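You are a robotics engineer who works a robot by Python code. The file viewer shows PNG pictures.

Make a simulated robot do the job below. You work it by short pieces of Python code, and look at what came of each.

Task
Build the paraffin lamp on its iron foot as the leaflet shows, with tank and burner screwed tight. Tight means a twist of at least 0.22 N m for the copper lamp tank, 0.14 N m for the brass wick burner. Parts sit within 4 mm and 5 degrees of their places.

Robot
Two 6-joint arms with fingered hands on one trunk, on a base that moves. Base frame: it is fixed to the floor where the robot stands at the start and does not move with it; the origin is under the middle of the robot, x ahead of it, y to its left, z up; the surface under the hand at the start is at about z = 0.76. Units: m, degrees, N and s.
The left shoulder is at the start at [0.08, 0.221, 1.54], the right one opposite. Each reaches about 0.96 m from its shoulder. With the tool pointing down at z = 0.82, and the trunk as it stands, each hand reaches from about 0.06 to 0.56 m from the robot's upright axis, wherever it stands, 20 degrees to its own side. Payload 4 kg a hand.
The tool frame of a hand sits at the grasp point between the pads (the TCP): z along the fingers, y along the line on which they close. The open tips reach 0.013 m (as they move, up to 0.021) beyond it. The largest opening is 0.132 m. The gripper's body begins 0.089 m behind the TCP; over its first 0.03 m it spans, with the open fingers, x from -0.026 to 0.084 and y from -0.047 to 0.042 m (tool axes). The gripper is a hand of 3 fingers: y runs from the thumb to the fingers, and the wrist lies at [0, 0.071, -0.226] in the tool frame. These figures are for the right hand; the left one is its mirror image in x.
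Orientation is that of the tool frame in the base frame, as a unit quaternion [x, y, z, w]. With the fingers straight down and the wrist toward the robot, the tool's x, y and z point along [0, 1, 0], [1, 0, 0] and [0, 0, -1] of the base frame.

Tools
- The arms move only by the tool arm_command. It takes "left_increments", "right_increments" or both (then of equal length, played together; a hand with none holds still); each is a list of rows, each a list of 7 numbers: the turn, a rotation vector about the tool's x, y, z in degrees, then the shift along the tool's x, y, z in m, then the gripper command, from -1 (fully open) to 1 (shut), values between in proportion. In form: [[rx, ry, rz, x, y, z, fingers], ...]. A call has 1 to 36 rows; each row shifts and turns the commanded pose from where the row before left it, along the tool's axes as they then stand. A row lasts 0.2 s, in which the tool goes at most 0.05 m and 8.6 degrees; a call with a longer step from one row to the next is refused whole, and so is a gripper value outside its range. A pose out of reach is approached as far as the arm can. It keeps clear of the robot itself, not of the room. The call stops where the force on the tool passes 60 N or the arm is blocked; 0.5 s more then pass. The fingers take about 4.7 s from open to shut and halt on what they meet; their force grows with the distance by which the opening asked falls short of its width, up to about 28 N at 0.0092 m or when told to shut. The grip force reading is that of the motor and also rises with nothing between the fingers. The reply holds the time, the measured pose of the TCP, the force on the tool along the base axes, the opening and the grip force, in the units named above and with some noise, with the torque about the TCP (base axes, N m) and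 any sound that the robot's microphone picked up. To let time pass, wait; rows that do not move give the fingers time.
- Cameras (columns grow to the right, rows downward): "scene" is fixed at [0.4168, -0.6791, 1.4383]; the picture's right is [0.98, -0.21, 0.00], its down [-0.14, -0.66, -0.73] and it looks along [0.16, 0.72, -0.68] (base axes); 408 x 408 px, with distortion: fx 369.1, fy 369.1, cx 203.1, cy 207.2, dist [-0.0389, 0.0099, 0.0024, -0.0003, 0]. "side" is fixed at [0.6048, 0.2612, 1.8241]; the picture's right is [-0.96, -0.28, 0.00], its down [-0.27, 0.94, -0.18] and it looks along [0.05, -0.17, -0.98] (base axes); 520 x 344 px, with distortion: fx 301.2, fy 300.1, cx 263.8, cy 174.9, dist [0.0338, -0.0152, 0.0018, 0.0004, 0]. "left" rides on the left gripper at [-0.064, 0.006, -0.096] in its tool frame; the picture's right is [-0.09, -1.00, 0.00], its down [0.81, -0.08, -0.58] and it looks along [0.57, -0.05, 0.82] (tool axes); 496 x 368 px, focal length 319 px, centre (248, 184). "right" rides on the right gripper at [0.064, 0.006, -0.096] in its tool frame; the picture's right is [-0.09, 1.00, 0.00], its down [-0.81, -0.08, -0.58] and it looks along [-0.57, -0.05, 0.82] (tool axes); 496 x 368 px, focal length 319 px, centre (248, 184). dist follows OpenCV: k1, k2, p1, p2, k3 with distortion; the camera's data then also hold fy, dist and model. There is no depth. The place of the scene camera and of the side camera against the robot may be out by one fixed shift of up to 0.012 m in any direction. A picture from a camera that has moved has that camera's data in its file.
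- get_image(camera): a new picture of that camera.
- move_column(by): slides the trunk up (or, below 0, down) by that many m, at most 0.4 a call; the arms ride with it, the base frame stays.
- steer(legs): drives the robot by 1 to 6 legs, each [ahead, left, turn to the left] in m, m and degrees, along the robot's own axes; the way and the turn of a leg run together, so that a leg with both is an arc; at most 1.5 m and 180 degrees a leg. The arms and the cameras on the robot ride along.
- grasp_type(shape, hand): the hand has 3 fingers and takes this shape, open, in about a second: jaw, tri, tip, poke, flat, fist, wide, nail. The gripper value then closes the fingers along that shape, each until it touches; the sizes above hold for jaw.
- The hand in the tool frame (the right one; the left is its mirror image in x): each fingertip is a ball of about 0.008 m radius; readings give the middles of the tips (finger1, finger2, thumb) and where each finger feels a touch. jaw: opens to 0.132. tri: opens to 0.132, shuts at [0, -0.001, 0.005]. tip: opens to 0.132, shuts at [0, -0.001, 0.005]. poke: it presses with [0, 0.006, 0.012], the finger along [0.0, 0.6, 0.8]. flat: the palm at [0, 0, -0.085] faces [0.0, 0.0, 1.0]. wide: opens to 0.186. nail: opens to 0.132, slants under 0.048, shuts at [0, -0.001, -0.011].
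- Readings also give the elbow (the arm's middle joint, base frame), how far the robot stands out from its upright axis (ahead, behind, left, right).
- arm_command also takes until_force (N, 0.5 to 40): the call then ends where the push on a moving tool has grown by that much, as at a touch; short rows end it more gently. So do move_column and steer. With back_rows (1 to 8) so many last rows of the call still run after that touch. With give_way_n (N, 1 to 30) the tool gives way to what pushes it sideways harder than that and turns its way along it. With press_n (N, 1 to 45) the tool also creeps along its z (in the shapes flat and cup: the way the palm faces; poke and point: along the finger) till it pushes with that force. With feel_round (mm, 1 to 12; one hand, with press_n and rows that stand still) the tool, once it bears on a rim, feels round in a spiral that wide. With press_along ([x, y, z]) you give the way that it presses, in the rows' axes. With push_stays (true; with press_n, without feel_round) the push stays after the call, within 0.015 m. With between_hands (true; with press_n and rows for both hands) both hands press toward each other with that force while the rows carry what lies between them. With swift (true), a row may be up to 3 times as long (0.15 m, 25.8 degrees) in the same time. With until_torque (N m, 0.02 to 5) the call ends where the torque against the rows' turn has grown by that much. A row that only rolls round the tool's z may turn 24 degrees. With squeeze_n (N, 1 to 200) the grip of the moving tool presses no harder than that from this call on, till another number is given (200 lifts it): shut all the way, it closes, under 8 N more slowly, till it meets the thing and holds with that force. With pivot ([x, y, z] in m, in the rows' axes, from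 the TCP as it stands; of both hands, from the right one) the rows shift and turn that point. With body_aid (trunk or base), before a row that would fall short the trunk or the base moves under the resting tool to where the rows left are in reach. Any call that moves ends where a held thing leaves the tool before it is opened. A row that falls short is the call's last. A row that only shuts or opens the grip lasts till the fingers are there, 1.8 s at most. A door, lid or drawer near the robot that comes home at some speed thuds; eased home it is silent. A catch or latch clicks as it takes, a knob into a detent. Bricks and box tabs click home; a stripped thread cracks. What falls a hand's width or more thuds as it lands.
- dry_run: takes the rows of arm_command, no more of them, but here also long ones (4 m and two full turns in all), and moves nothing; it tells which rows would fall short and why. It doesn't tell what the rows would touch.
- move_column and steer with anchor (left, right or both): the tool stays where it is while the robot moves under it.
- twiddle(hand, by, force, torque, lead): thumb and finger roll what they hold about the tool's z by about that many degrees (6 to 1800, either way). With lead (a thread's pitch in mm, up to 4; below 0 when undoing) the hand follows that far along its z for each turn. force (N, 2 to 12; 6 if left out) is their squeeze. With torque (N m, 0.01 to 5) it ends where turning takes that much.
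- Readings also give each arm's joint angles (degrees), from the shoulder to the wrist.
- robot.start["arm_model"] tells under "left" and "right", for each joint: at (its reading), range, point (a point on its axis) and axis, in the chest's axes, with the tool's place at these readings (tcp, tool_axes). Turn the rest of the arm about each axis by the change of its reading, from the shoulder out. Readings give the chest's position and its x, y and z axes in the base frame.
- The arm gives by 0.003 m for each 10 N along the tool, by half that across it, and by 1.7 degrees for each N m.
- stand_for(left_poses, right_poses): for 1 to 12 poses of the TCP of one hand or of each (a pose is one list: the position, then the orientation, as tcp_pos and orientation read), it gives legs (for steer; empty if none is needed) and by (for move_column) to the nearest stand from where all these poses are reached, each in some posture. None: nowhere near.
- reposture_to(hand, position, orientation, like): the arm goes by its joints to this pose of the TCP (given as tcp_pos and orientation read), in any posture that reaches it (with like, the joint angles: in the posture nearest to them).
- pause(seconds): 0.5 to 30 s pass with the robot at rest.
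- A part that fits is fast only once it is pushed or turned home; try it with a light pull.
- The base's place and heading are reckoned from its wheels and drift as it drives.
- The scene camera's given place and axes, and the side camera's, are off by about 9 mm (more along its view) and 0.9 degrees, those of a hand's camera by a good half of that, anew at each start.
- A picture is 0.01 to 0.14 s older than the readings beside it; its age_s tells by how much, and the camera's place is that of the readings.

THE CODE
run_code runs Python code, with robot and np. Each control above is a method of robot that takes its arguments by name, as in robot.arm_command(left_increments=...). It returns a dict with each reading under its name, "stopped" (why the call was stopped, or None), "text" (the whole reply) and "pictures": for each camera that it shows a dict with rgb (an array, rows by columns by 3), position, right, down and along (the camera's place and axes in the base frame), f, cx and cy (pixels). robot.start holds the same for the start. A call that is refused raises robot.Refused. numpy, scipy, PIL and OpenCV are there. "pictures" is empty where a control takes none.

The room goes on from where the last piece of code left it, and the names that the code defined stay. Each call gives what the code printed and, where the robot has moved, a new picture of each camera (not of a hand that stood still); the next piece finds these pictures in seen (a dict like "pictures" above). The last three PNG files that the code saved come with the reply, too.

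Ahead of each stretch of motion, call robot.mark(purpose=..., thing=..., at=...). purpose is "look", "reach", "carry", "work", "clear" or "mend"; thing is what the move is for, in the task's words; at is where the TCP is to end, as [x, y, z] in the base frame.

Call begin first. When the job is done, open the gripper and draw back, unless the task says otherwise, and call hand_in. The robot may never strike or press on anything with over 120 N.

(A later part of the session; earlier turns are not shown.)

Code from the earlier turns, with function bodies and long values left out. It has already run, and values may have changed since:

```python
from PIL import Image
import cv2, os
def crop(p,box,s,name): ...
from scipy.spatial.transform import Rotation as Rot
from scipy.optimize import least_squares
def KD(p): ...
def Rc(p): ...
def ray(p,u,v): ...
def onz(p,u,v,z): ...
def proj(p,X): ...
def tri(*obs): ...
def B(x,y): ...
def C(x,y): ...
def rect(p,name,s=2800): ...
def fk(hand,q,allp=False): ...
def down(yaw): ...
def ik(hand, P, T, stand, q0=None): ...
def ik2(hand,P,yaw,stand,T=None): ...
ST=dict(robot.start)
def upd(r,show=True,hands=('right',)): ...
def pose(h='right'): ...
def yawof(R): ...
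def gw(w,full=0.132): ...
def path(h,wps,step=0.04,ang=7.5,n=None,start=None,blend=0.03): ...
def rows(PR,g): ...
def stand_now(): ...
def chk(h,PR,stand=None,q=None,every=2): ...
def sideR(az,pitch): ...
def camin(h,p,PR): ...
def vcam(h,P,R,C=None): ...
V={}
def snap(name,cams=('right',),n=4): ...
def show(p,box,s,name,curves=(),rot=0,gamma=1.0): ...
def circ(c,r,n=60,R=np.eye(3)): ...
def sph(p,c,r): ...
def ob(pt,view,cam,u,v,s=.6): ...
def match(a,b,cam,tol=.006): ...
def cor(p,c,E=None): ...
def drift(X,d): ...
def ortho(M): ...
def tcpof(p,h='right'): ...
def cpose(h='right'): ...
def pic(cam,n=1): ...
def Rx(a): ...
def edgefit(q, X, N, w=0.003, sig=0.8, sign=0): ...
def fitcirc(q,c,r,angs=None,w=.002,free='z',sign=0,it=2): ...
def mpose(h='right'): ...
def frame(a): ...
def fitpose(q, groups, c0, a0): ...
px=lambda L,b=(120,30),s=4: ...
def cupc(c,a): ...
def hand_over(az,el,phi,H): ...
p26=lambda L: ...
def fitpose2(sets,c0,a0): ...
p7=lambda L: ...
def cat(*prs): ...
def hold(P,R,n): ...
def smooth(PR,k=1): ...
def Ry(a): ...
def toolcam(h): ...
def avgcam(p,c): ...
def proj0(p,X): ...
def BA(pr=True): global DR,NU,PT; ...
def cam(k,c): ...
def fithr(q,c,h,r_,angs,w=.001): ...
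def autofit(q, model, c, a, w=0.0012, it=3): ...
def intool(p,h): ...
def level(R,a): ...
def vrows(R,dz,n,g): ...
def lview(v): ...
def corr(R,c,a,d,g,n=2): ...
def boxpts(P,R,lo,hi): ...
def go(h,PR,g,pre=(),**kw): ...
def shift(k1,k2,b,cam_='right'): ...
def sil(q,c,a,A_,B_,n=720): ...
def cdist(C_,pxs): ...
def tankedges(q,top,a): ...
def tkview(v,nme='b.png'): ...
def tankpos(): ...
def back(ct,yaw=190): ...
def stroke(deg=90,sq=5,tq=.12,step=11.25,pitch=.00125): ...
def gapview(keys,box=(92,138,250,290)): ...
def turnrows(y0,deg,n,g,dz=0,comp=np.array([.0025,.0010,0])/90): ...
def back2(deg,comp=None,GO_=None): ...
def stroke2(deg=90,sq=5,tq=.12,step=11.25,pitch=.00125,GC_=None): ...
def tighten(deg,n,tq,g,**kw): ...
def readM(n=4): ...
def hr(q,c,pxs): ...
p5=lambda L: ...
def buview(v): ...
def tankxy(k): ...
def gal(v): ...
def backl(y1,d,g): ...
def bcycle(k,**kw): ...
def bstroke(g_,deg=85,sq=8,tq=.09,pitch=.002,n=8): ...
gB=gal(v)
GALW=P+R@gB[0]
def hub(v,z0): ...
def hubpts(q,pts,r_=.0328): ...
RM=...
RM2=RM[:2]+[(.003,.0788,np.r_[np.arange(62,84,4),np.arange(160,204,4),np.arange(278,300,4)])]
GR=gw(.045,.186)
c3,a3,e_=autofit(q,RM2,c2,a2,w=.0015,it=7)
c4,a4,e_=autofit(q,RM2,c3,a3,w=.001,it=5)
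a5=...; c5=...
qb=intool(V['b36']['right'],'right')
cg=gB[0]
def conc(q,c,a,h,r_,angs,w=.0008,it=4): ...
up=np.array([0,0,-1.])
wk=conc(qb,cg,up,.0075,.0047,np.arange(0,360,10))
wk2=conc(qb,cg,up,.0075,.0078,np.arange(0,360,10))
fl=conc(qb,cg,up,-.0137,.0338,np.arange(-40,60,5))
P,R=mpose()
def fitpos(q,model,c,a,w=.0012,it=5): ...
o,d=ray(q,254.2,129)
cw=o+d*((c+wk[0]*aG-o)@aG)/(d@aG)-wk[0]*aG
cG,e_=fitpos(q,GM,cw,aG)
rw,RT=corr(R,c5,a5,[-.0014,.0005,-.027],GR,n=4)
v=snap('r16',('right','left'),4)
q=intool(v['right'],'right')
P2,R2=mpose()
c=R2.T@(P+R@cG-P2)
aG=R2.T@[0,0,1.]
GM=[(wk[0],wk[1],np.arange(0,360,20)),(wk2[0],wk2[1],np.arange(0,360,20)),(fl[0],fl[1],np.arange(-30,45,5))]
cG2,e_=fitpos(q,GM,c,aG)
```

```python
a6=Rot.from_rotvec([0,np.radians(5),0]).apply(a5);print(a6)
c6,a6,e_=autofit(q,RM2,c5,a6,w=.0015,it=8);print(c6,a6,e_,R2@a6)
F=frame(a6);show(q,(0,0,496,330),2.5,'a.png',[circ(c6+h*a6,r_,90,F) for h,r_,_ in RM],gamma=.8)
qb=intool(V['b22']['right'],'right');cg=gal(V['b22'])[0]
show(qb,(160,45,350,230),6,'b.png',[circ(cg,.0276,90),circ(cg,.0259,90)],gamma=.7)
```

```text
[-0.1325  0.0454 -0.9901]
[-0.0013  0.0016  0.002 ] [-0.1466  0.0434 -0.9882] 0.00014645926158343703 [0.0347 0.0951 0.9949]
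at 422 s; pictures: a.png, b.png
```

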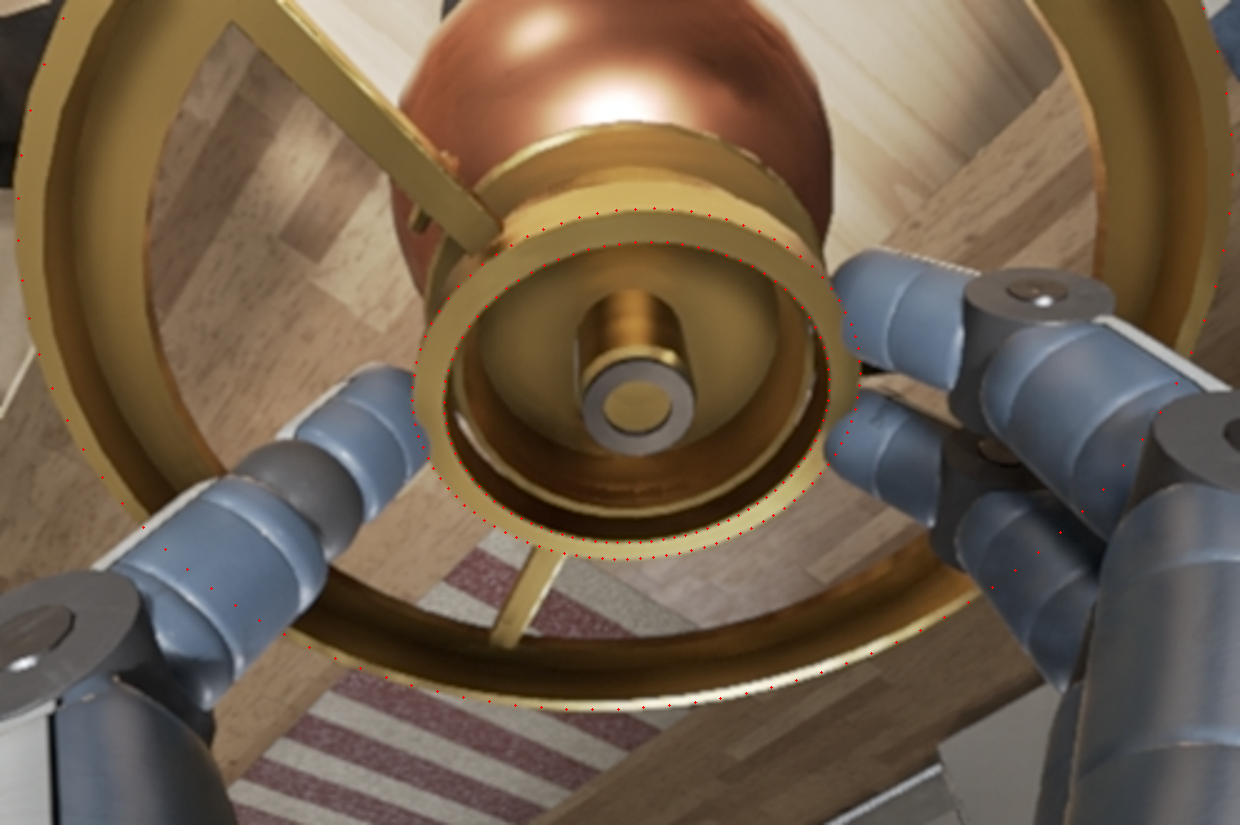

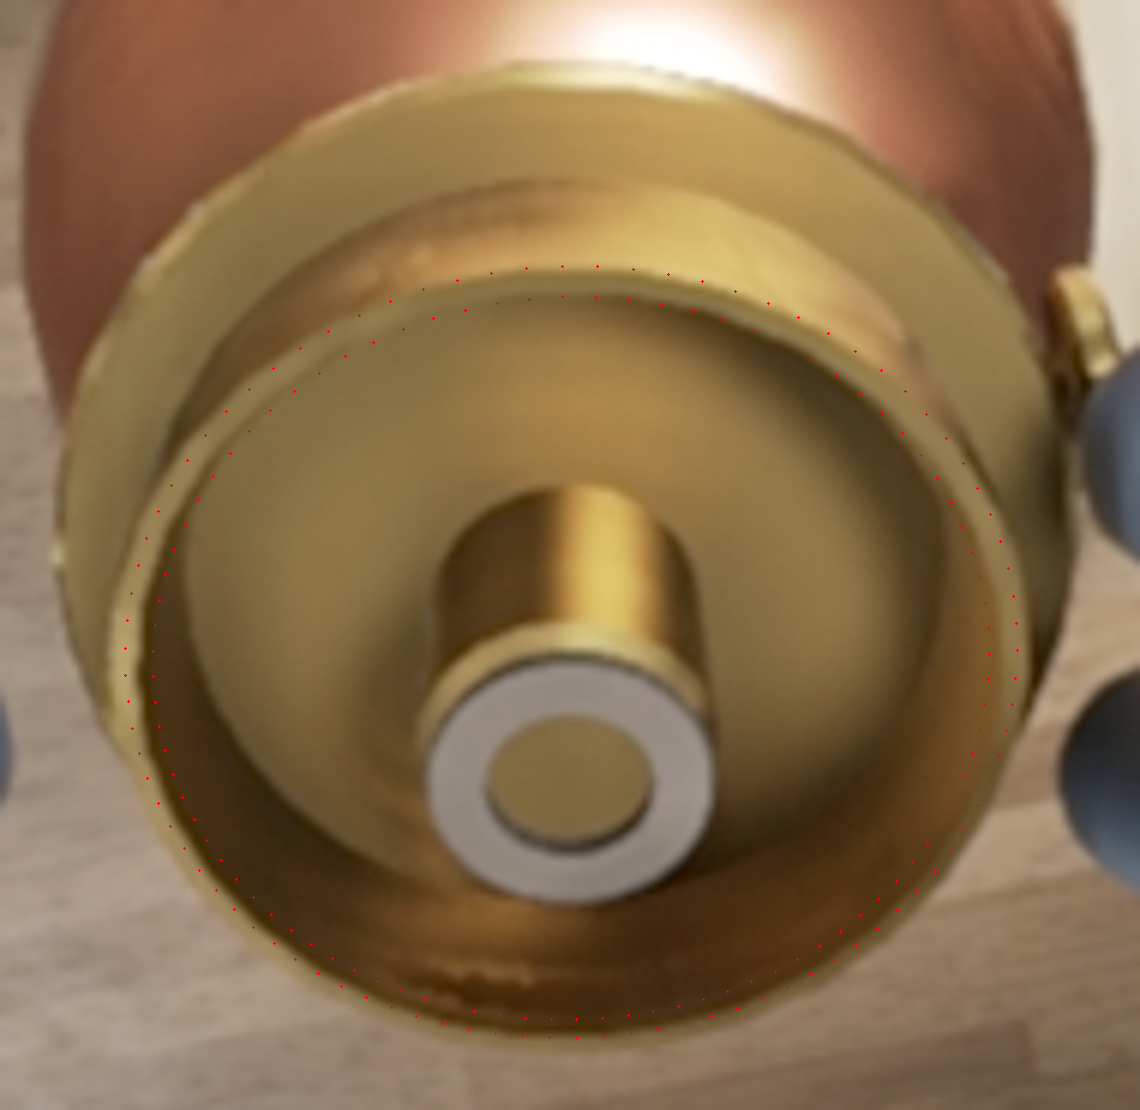

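```python
R22=V['b22']['right']['tcp'][1];up=R22.T@[0,0,1.]
cg0=cg+.03*(qb['position']-cg)+[-.0005,0,0]
cg1,e_=fitpos(qb,[(0,.02575,np.arange(0,360,6))],cg0,up,w=.0007);print(cg1,e_)
go_=conc(qb,cg1,up,0,.0276,np.arange(0,360,6),w=.0006);wk=conc(qb,cg1,up,.007,.0046,np.arange(0,360,10));wk2=conc(qb,cg1,up,.0075,.0084,np.arange(0,360,10));fl=conc(qb,cg1,up,-.0142,.0338,np.arange(-70,60,5));print(go_,wk,wk2,fl)
GM=[(0,.02575,np.arange(100,262,5)),(go_[0],go_[1],np.arange(100,262,5)),(wk[0],wk[1],np.arange(0,360,20)),(wk2[0],wk2[1],np.arange(0,360,20)),(fl[0],fl[1],np.arange(-30,45,5))]
cG2,e_=fitpos(q,GM,cG2+.025*(q['position']-cG2)+[-.0004,0,0],aG,w=.0007);print(cG2,e_,P2+R2@cG2)
hb=c6-.007*a6;print('gallery - hub bottom',R2@(cG2-hb),cG2-hb,' - hub top',R2@(cG2-c6))
show(q,(150,30,360,240),5,'a.png',[circ(cG2+h*aG,r_,60,frame(aG)) for h,r_,_ in GM]+[circ(hb,.0284,60,F)],gamma=.7)
```

```text
[ 0.0017  0.0016 -0.0008] 6.983573065384024e-05
(np.float64(-0.00038077174865076943), np.float64(0.02703169575223214), np.float64(0.000194306003207044)) (np.float64(0.007861934678889258), np.float64(0.004814117994807426), np.float64(5.930735376390595e-05)) (np.float64(0.007997295016571858), np.float64(0.007990990645825), np.float64(7.854076775175908e-05)) (np.float64(-0.01576127182572957), np.float64(0.033564895952048646), np.float64(0.00012504529757955893))
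[0.002  0.0015 0.0071] 0.0001615289020172675 [0.7115 0.4715 1.0192]
gallery - hub bottom [-0.0009 -0.0021  0.0017] [ 0.0022  0.0001 -0.0018]  - hub top [-0.0012 -0.0028 -0.0053]
at 422 s; pictures: a.png
```

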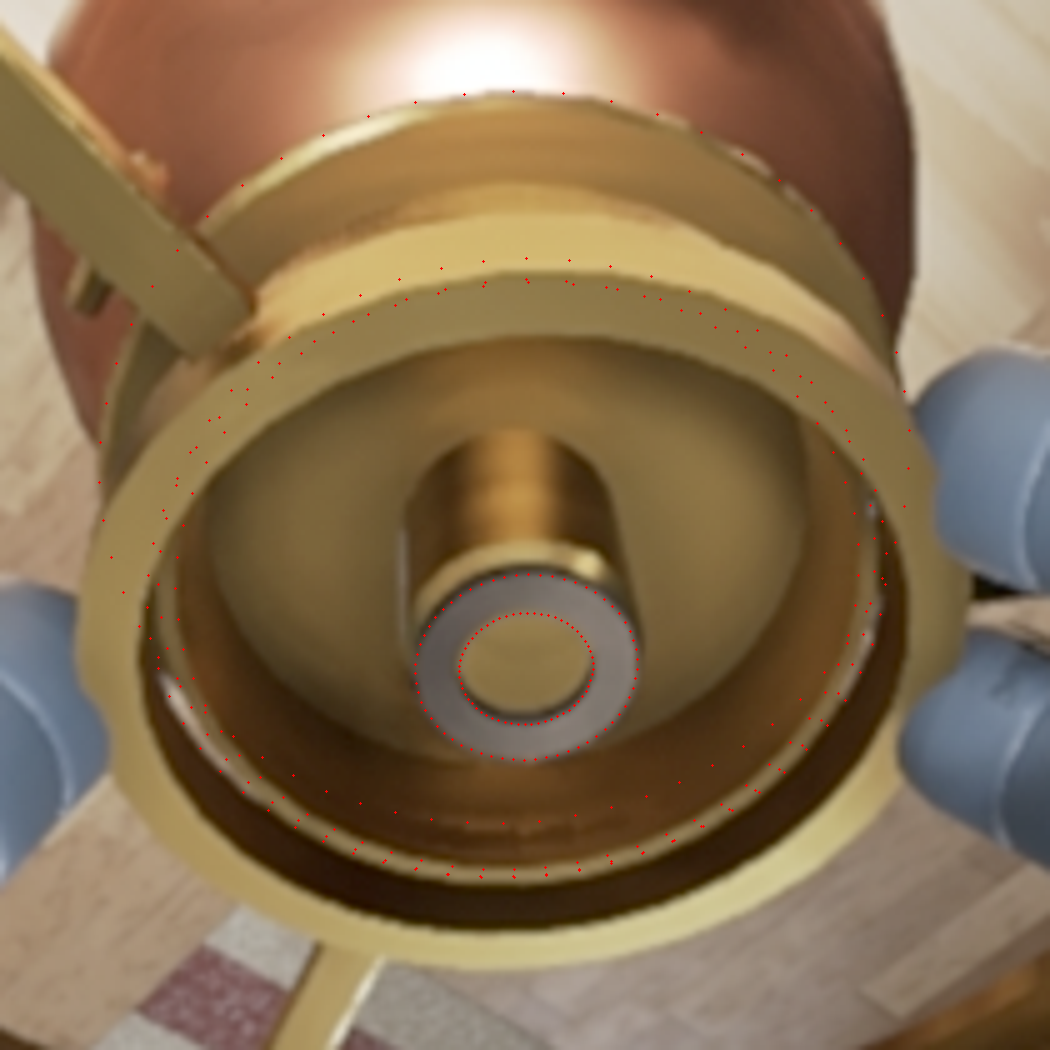

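```python
d=R2.T@np.array([-.0009,-.0021,0])
upd(robot.arm_command(right_increments=[[0,0,0,*map(float,d/2),GR]]*2))
v=snap('r17',('right','left'),3);q=intool(v['right'],'right')
P3,R3=mpose();aG=R3.T@[0,0,1.]
c7,a7,e_=autofit(q,RM2,c6,a6,w=.0015,it=8);print(c7,a7,e_,R3@a7)
cG3,e_=fitpos(q,GM,cG2-d*.7,aG,w=.0009,it=8);print(cG3,e_,P3+R3@cG3)
hb=c7-.007*a7;print('gallery - hub bottom',R3@(cG3-hb),cG3-hb)
show(q,(150,30,360,240),5,'a.png',[circ(cG3+h*aG,r_,60,frame(aG)) for h,r_,_ in GM],gamma=.7)
show(v['left'],(170,40,260,190),8,'b.png',rot=-1,gamma=.7)
```

```text
stopped: None clock 423.3
right [0.7127 0.4681 1.0267] yaw 157.5 z [-0.018  0.06  -0.998] F [-0.5, -0.7, -1.9] M [0.04, -0.05, 0.01] w 0.0585 gf 9.8
  tips [[0.0118, 0.0375, 0.0055], [-0.0116, 0.0377, 0.0053], [-0.0007, -0.0368, 0.0042]] q [-34.7, 35.0, 0.0, 77.6, -29.4, -87.6, -127.3]
  extra {'right_touch': [[0.0096, 0.0316, 0.0049], [-0.0097, 0.032, 0.0054], [-0.0009, -0.0302, 0.0041]], "right joints allow a turn about the tool's z of": [60.0, -40.0]}
[-0.0006  0.0017  0.003 ] [-0.1338  0.0442 -0.99  ] 0.0004913546069182928 [0.0295 0.0819 0.9962]
[-0.0003  0.0014  0.007 ] 0.0002157645989839226 [0.7118 0.47   1.0193]
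gallery - hub bottom [0.0003 0.0004 0.003 ] [-0.0006 -0.     -0.003 ]
at 423 s; pictures: scene, side, a.png, b.png
```

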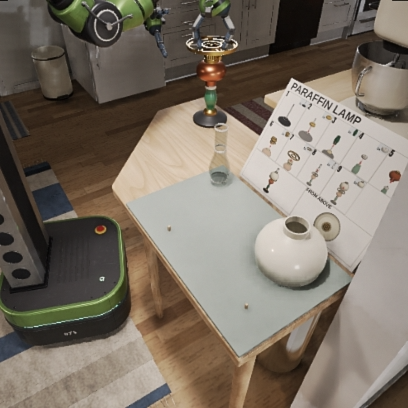

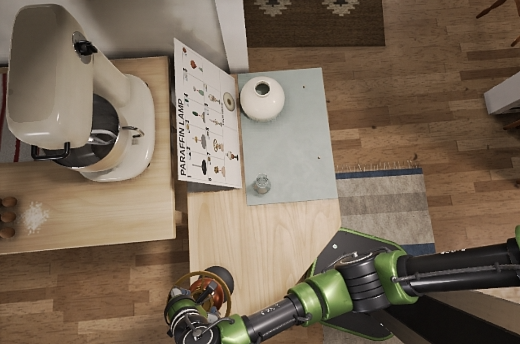

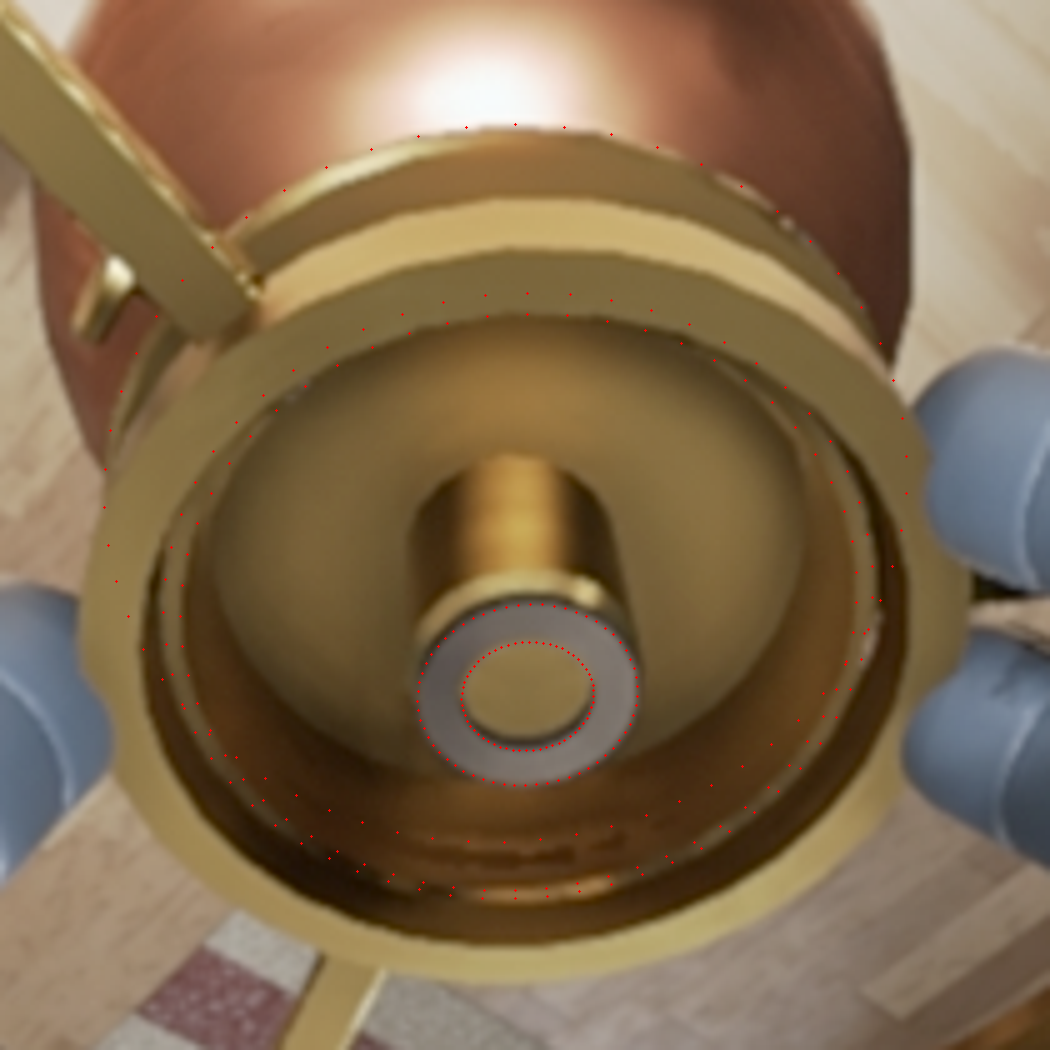

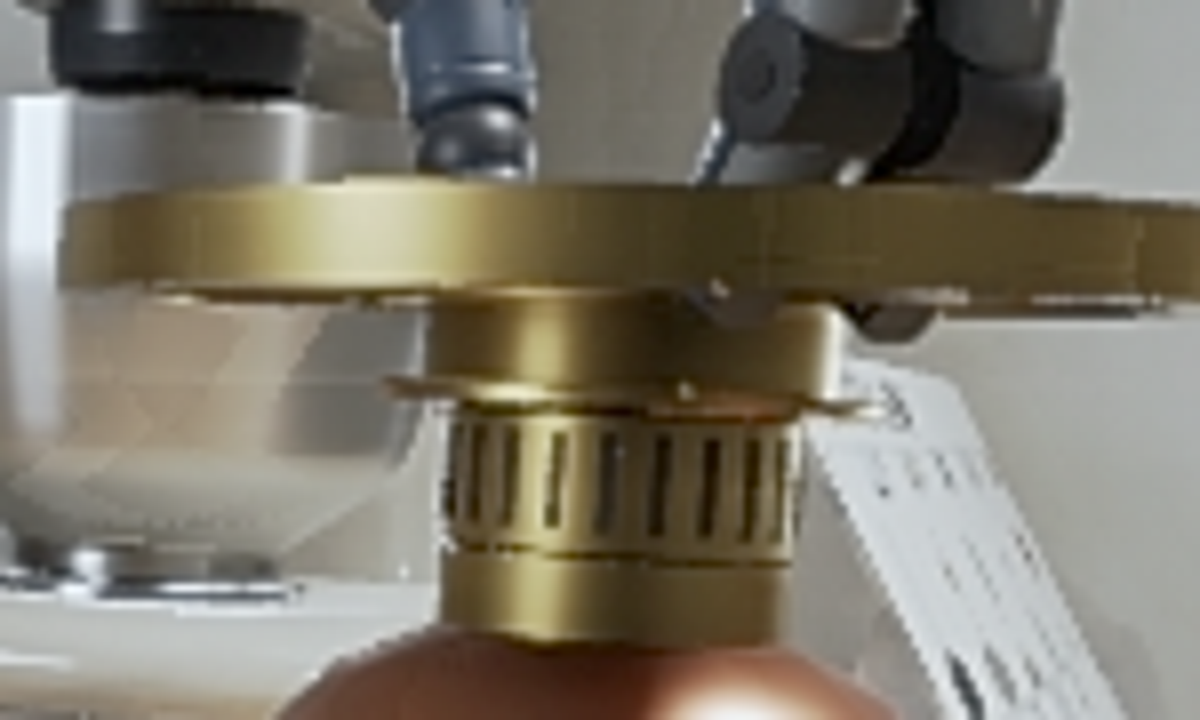

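```python
r=upd(robot.arm_command(right_increments=vrows(R3,-.002,4,GR)+vrows(R3,-.001,7,GR),until_force=3.0))
v=snap('r18',('right','left'),3);q=intool(v['right'],'right')
print(mpose()[0]-P3)
show(q,(150,30,360,260),4,'a.png',gamma=.7)
show(v['left'],(170,40,260,200),8,'b.png',rot=-1,gamma=.7)
```

```text
stopped: stopped in row 11 (right hand): the force on the tool changed by as much as was asked; the commanded pose now lies on the row's line, as far along as the tool got clock 426.1
right [0.7129 0.4692 1.0163] yaw 157.5 z [-0.022  0.058 -0.998] F [0.9, -1.4, -0.6] M [-0.01, 0.03, 0.0] w 0.0584 gf 10.0
  tips [[0.0118, 0.0375, 0.0055], [-0.0116, 0.0377, 0.0053], [-0.0007, -0.0368, 0.0042]] q [-34.6, 34.6, 0.0, 76.5, -29.5, -86.2, -126.6]
  extra {'right_touch': [[0.0094, 0.0323, 0.0067], [-0.01, 0.0324, 0.0043], [-0.0005, -0.0304, 0.0037]], "right joints allow a turn about the tool's z of": [70.0, -40.0], 'stopped in row 11 (right hand)': "the force on the tool changed by as much as was asked; the commanded pose now lies on the row's line, as far along as the tool got"}
[ 0.0001  0.0009 -0.0101]
at 426 s; pictures: scene, right, side, a.png, b.png
```

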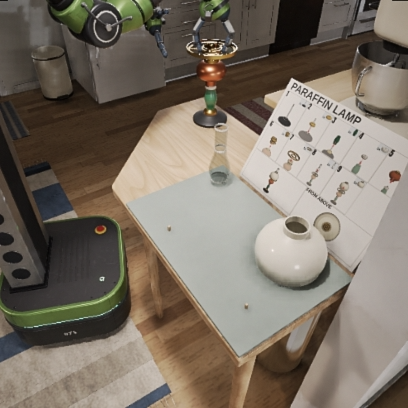

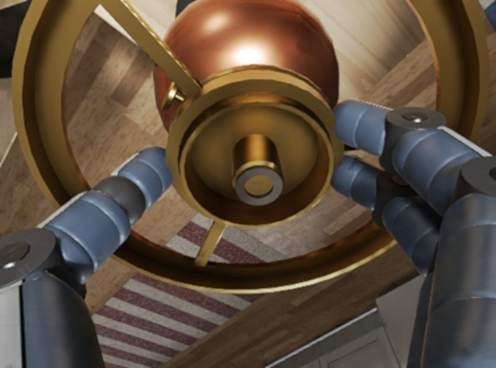

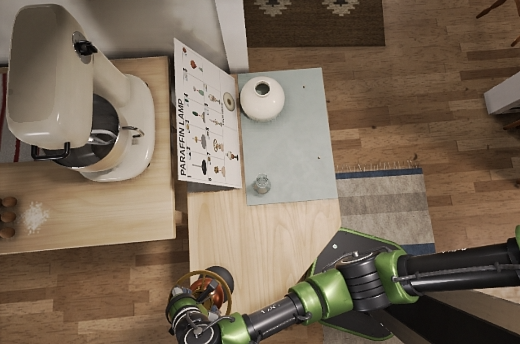

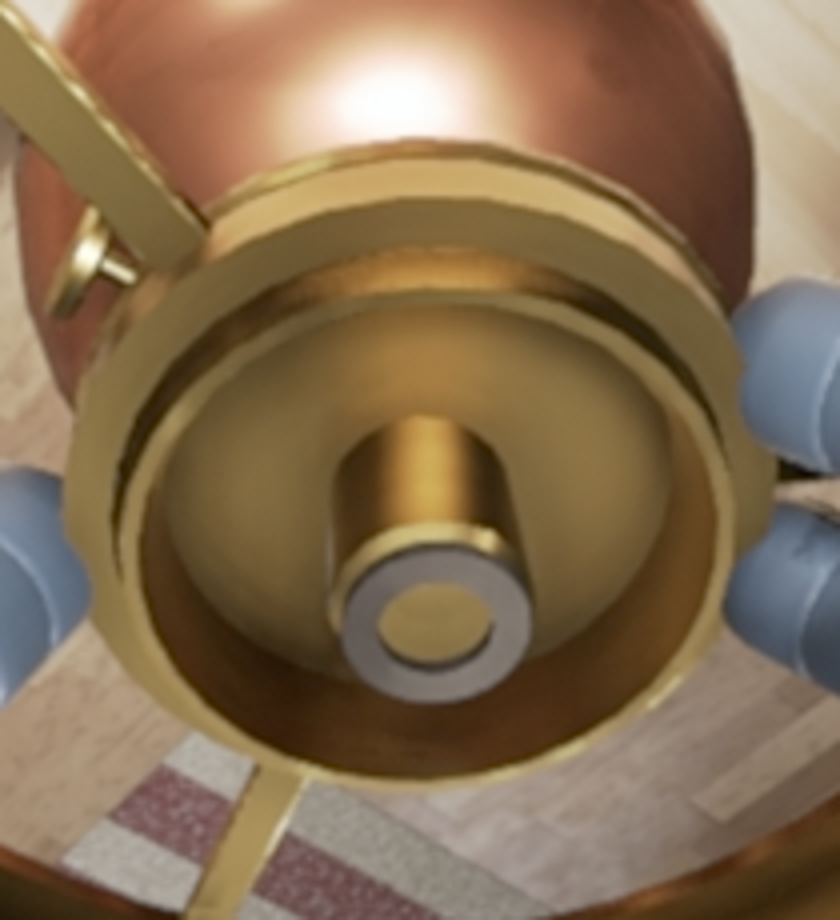

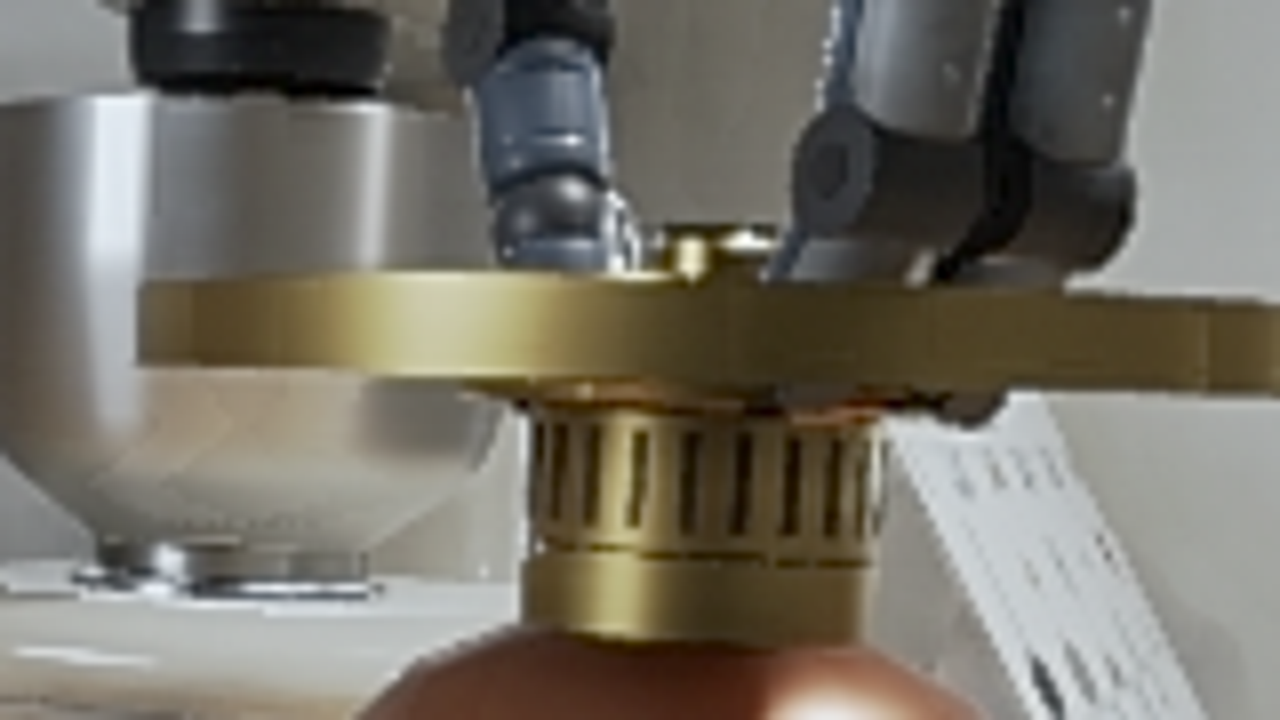

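```python
robot.mark(purpose='clear',thing='brass shade ring',at=[.713,.469,1.055])
G3=gw(.070,.186)
P,R=mpose()
upd(robot.arm_command(right_increments=[[0,0,0,0,0,0,G3]]+vrows(R,.005,2,G3)+vrows(R,.012,2,G3)))
v=snap('r19',('right','left'),4)
show(v['right'],(0,0,496,330),2.5,'a.png',gamma=.7)
show(v['left'],(170,40,260,210),8,'b.png',rot=-1,gamma=.7)
robot.mark(purpose='reach',thing='glass chimney',at=[.6525,.1135,.92])
G4=gw(.060,.186)
PR=smooth(path('right',[([.708,.44,1.06],down(156)),([.675,.25,1.05],down(152)),([.6525,.1135,.985],down(150))],step=.04),1)
go('right',PR,G4)
v=snap('c0',('right','left','scene','side'),4)
show(v['right'],(100,0,400,300),3.5,'c.png',gamma=.9)
```

```text
stopped: None clock 428.4
right [0.7125 0.4687 1.0501] yaw 157.6 z [-0.018  0.06  -0.998] F [-0.2, -0.3, 0.7] M [-0.02, -0.03, 0.02] w 0.0693 gf 0.0
  tips [[0.0121, 0.0431, 0.006], [-0.012, 0.0425, 0.0061], [-0.0001, -0.0435, 0.0041]] q [-34.6, 36.2, 0.0, 79.6, -29.4, -90.3, -128.9]
  extra {"right joints allow a turn about the tool's z of": [50.0, -40.0]}
stopped: None clock 431.9
right [0.6532 0.113  0.9822] yaw 150.4 z [ 0.003  0.002 -1.   ] F [0.2, 0.9, 0.0] M [0.02, -0.02, 0.01] w 0.0604 gf 0.1
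  tips [[0.0121, 0.0384, 0.0059], [-0.0121, 0.0378, 0.0051], [0.0001, -0.0389, 0.0039]] q [0.9, 9.0, 0.0, 108.9, -17.7, -81.4, -154.3]
  extra {"right joints allow a turn about the tool's z of": [60.0, -10.0]}
at 432 s; pictures: scene, right, side, a.png, b.png, c.png
```

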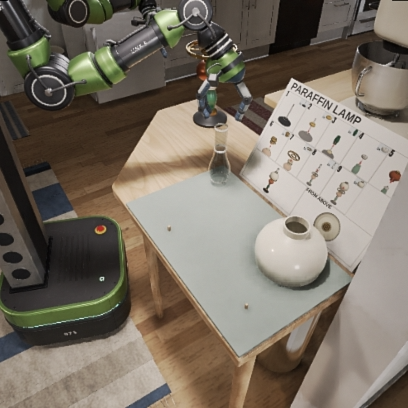

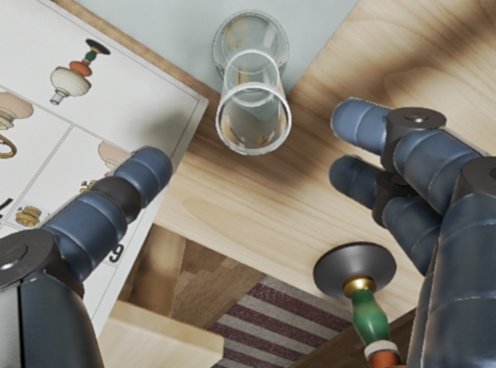

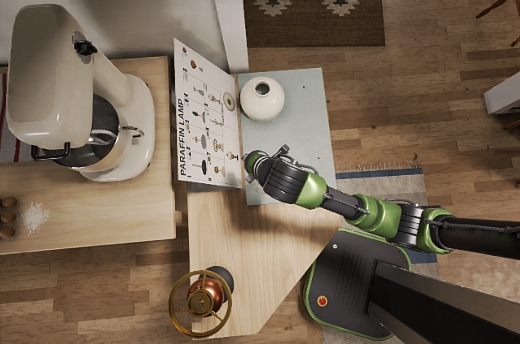

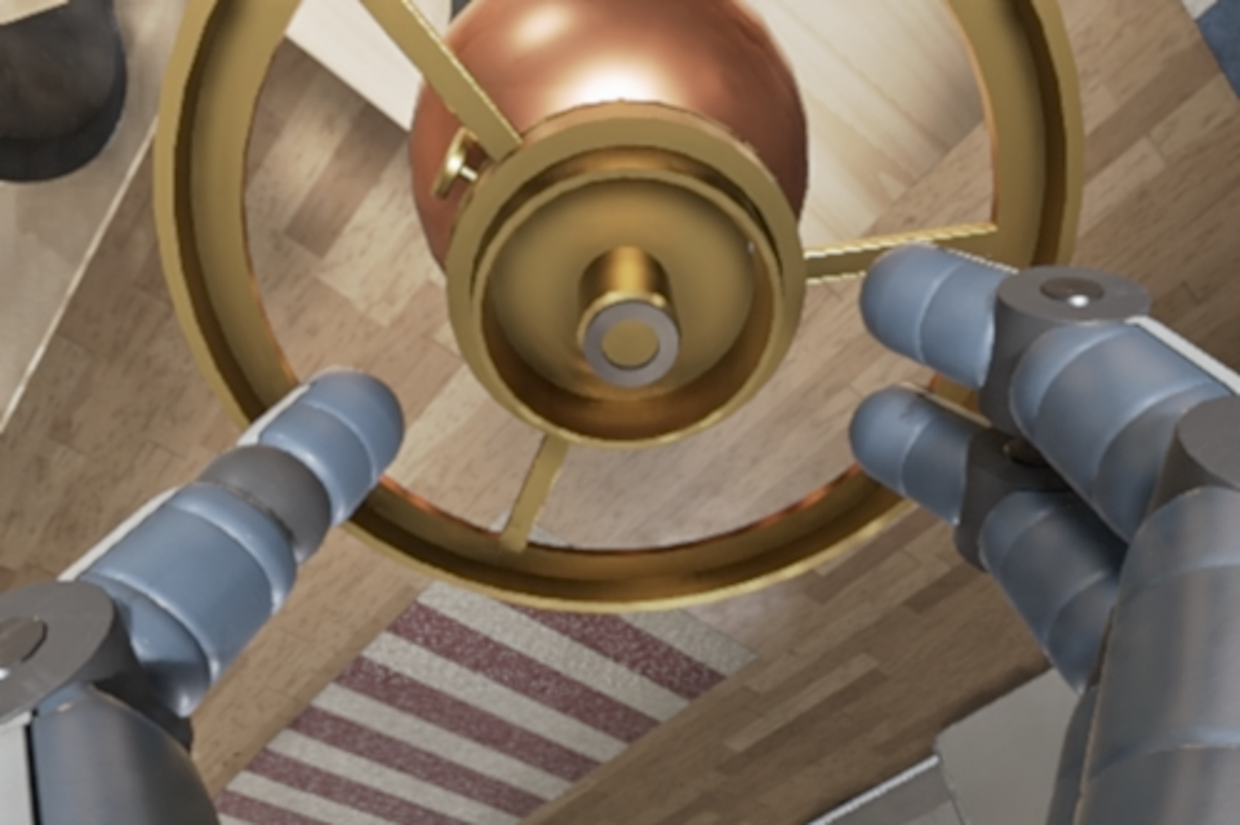

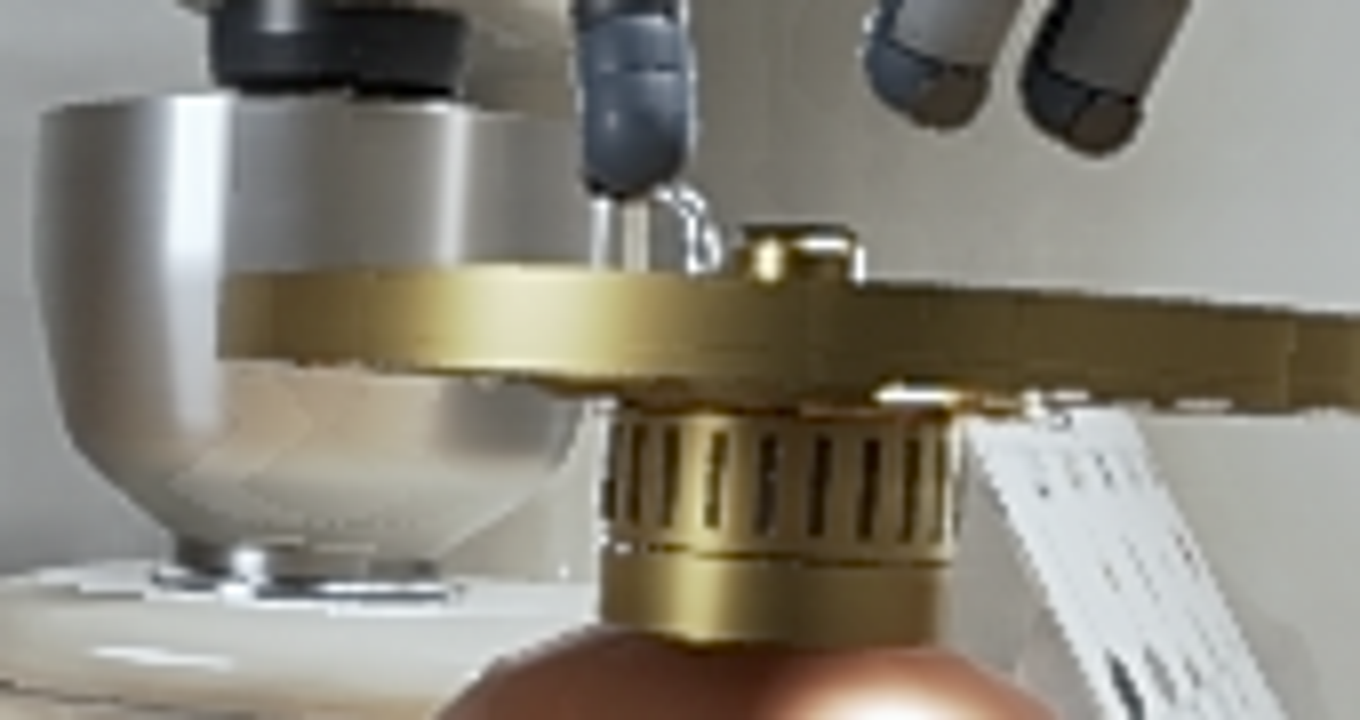

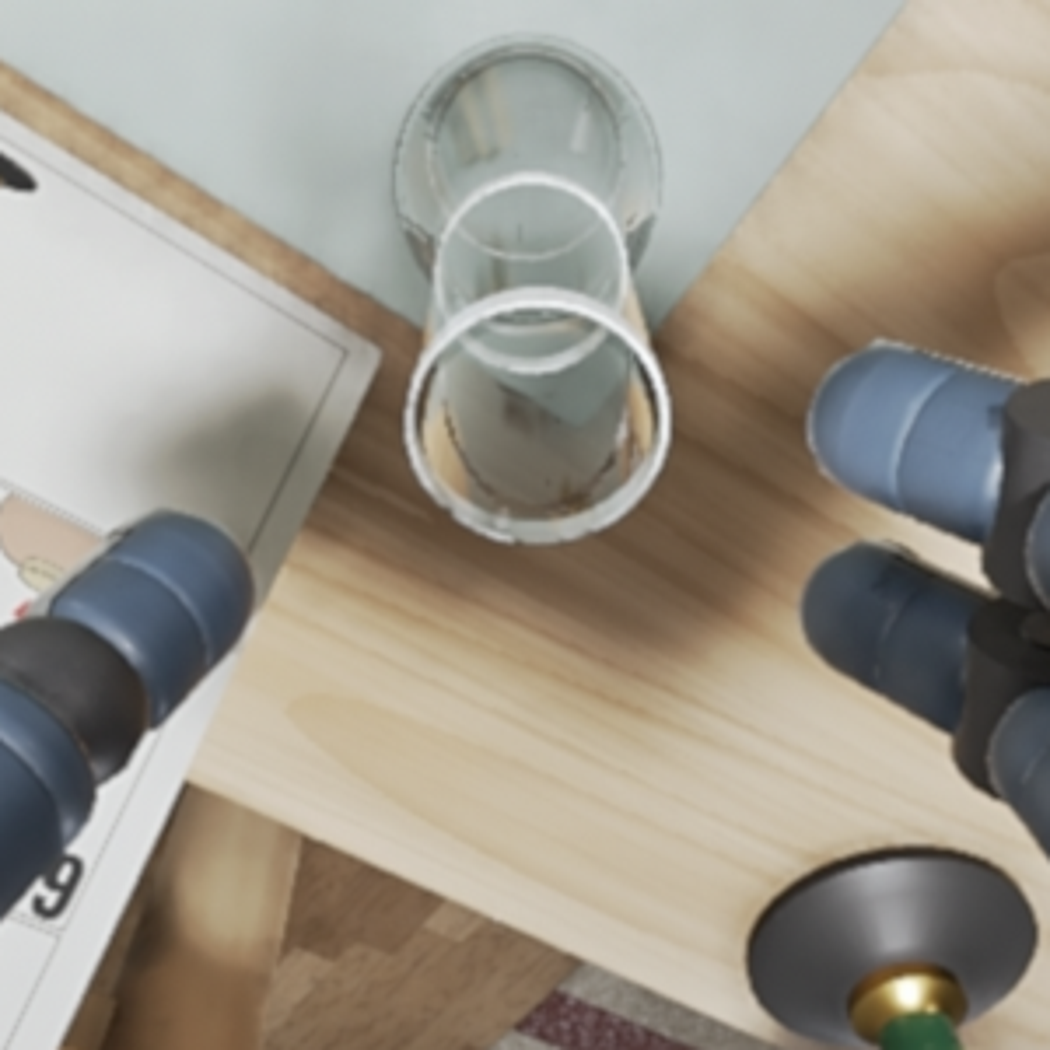

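```python
q=intool(v['right'],'right');P,R=mpose();up=R.T@[0,0,1.]
def px(pts,s,o): return [(o[0]+u/s,o[1]+w/s) for u,w in pts]
top=px([(404,418),(672,412),(540,286),(536,546)],3.5,(100,0));mid=px([(434,272),(633,270),(534,171),(532,375)],3.5,(100,0));bot=px([(421,150),(634,150),(528,43),(527,260)],3.5,(100,0))
def cen(pts,z):
    Y=np.array([onz(q,*p,z) for p in pts]);s=least_squares(lambda x:np.linalg.norm(Y[:,:2]-x[:2],axis=1)-x[2],[*Y.mean(0)[:2],.02]);return s.x
for nm,pts,z in [('top',top,.946),('mid',mid,.879),('bot',bot,.768)]:
    x=cen(pts,P[2]-z);print(nm,x,P+R@[x[0],x[1],P[2]-z])
qc=cam('c0','scene');x=cen(bot,P[2]-.768);b=P+R@[x[0],x[1],P[2]-.768]
show(qc,(190,85,260,195),9,'a.png',[circ([b[0],b[1],z],r_) for z,r_ in [(.946,.0175),(.879,.018),(.768,.0255)]])
```

```text
top [0.0015 0.0019 0.0178] [0.6512 0.1125 0.946 ]
mid [0.0002 0.0021 0.0181] [0.6518 0.1139 0.879 ]
bot [-0.0018  0.002   0.0273] [0.6532 0.1157 0.768 ]
at 432 s; pictures: a.png
```

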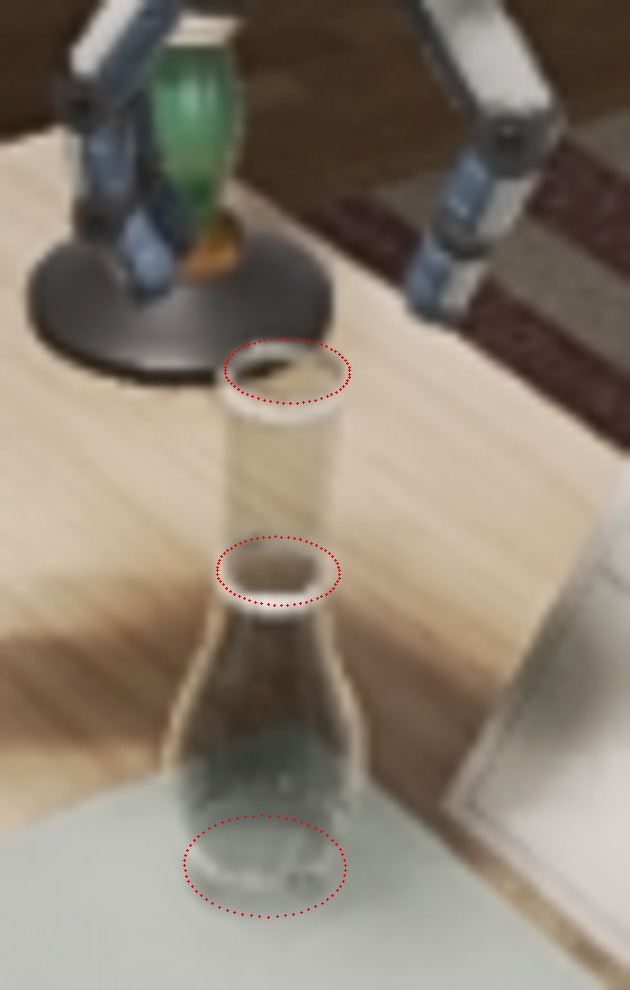

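```python
Pc0,Rc0,qc0=P,R,q
G5=gw(.046,.186)
T=P+R@[.0005,.0008,.062]
go('right',path('right',[(T,down(150))],n=5,start=(P,R)),G5)
v=snap('c1',('right','scene'),4);q=intool(v['right'],'right');P,R=mpose()
show(q,(130,0,380,330),3.5,'a.png',gamma=1)
```

```text
stopped: None clock 433.5
right [0.653  0.1139 0.9211] yaw 150.0 z [-0.001  0.002 -1.   ] F [0.2, 0.3, 0.9] M [0.01, 0.0, -0.01] w 0.0455 gf 0.1
  tips [[0.0121, 0.031, 0.0053], [-0.0118, 0.0312, 0.005], [0.0002, -0.0331, 0.0049]] q [0.7, 6.4, 0.0, 101.4, -18.8, -72.2, -150.7]
  extra {"right joints allow a turn about the tool's z of": [80.0, -20.0]}
at 433 s; pictures: scene, right, side, a.png
```

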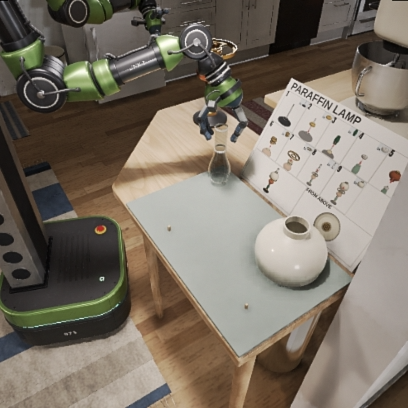

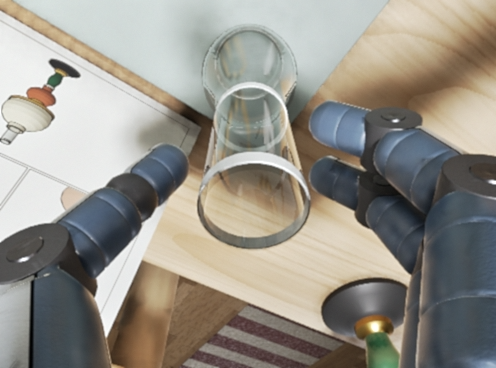

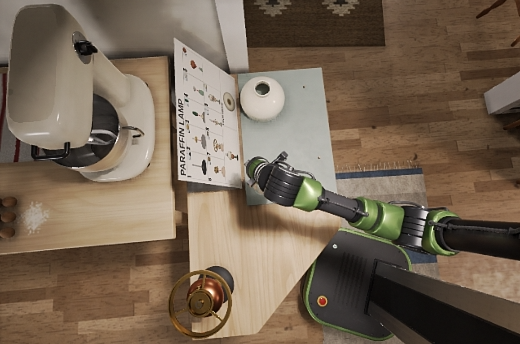

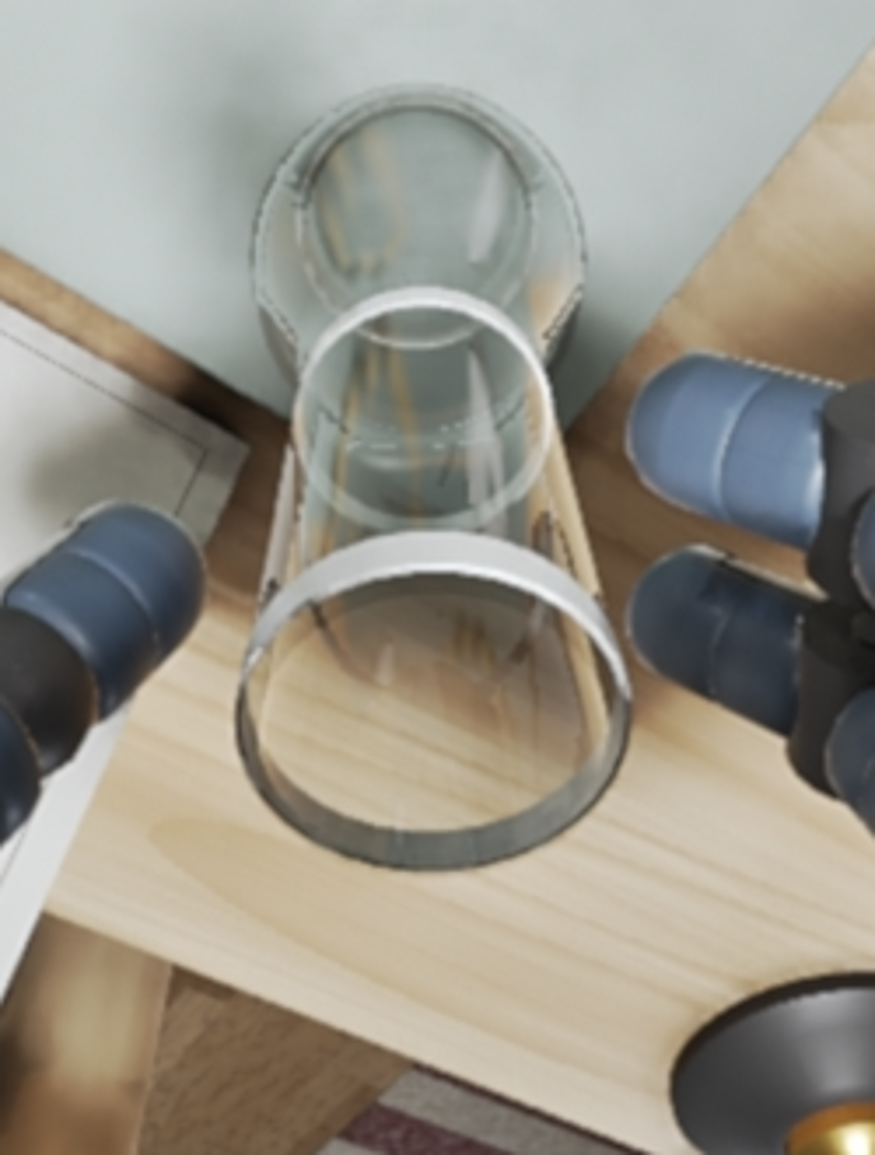

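```python
top1=px([(235,712),(634,700),(435,550),(432,852)],3.5,(130,0));mid1=px([(293,412),(556,408),(424,294),(421,524)],3.5,(130,0));bot1=px([(297,228),(535,225),(419,103),(414,346)],3.5,(130,0))
top0=px([(404,418),(672,412),(540,294),(536,538)],3.5,(100,0));mid0=px([(435,272),(632,270),(534,177),(532,369)],3.5,(100,0));bot0=px([(429,156),(625,156),(528,54),(527,258)],3.5,(100,0))
def f(x):
    res=[]
    for (qq,PP,RR,ss) in [(qc0,Pc0,Rc0,(top0,mid0,bot0)),(q,P+np.r_[x[7:9],0],R,(top1,mid1,bot1))]:
        for pts,z,r_ in zip(ss,(x[2],x[3],.768),x[4:7]):
            for p in pts:
                o,d=ray(qq,*p);o=PP+RR@o;d=RR@d;Y=o+d*(z-o[2])/d[2];res.append(np.linalg.norm(Y[:2]-x[:2])-r_)
    return np.r_[res,x[7:9]*.2]
s=least_squares(f,[.652,.114,.944,.879,.018,.018,.025,0,0]);print(s.x,abs(s.fun).max())
for z in s.x[2],s.x[3],.768,P[2]-.005: print(R.T@(np.r_[s.x[:2],z]-P-np.r_[s.x[7:9],0]))
CHM=s.x
```

```text
[ 0.6536  0.1164  0.9365  0.8676  0.0185  0.0184  0.0256 -0.001  -0.0008] 0.0008383370138103953
[-0.0044  0.0003 -0.0159]
[-0.0044  0.0002  0.053 ]
[-0.0044  0.0001  0.1526]
[-0.0044  0.0003  0.005 ]
at 433 s; pictures: none, as the robot has not moved
```

```python
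def f2(x):
    res=[]
    for (qq,PP,RR,ss) in [(qc0,Pc0,Rc0,(top0,mid0,bot0)),(q,P+np.r_[x[7:9],0],R,(top1,mid1,bot1))]:
        for pts,z,r_ in zip(ss,(x[2],x[3],x[9]),x[4:7]):
            for p in pts:
                o,d=ray(qq,*p);o=PP+RR@o;d=RR@d;Y=o+d*(z-o[2])/d[2];res.append(np.linalg.norm(Y[:2]-x[:2])-r_)
    return np.r_[res,x[7:9]*.2]
s=least_squares(f2,[.652,.114,.944,.879,.018,.018,.025,0,0,.768]);print(s.x,abs(s.fun).max(),q['position'])
xx=R.T@(np.r_[s.x[:2],P[2]]-P-np.r_[s.x[7:9],0]);print(xx)
dx=float(np.clip(xx[0],-.003,-.0015))
GCH=gw(.012,.186)
r=upd(robot.arm_command(right_increments=[[0,0,0,dx,-.0005,0,GCH],[0,0,0,0,0,0,GCH]],squeeze_n=8))
v=snap('c2',('right',),3)
if ST['right_width']>.022 and ST['right_grip_force']>4:
    robot.mark(purpose='carry',thing='glass chimney',at=[.712,.471,1.16])
    R=pose()[1]
    r=upd(robot.arm_command(right_increments=vrows(R,.005,1,GCH)+vrows(R,.012,2,GCH)))
v=snap('c3',('right','scene'),3)
Image.fromarray(np.hstack([cv2.resize(V[k]['right']['rgb'][0:270,160:350],None,fx=3.5,fy=3.5,interpolation=cv2.INTER_CUBIC) for k in ['c2','c3']])).save('a.png')
```

```text
[ 0.6525  0.1146  0.9406  0.8747  0.0178  0.0177  0.0246 -0.0004  0.
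  0.7796] 0.0008837649918724683 [ 0.0616  0.0047 -0.0987]
[-0.0013  0.0005  0.    ]
stopped: None clock 434.9
right [0.6549 0.1148 0.92  ] yaw 150.0 z [-0.001  0.002 -1.   ] F [0.7, 0.1, -0.3] M [-0.01, 0.01, -0.03] w 0.0275 gf 8.3
  tips [[0.0122, 0.0225, 0.0056], [-0.0123, 0.0226, 0.0051], [0.0, -0.0211, 0.0044]] q [0.5, 6.7, 0.0, 101.1, -18.9, -72.2, -150.5]
  extra {'right_touch': [[0.0076, 0.0162, 0.0049], [-0.0075, 0.0173, 0.0055], [-0.0012, -0.0154, 0.004]], "right joints allow a turn about the tool's z of": [80.0, -20.0]}
stopped: None clock 436.1
right [0.6537 0.1153 0.952 ] yaw 150.0 z [ 0.  0. -1.] F [0.2, 0.2, -0.4] M [0.0, -0.01, 0.0] w 0.0275 gf 7.8
  tips [[0.0122, 0.0225, 0.0056], [-0.0123, 0.0226, 0.0051], [0.0, -0.0211, 0.0044]] q [0.4, 7.6, 0.0, 105.1, -18.6, -76.8, -152.0]
  extra {'right_touch': [[0.008, 0.0169, 0.0049], [-0.008, 0.0172, 0.0048], [-0.0014, -0.014, 0.0044]], "right joints allow a turn about the tool's z of": [70.0, -20.0]}
at 436 s; pictures: scene, right, side, a.png
```

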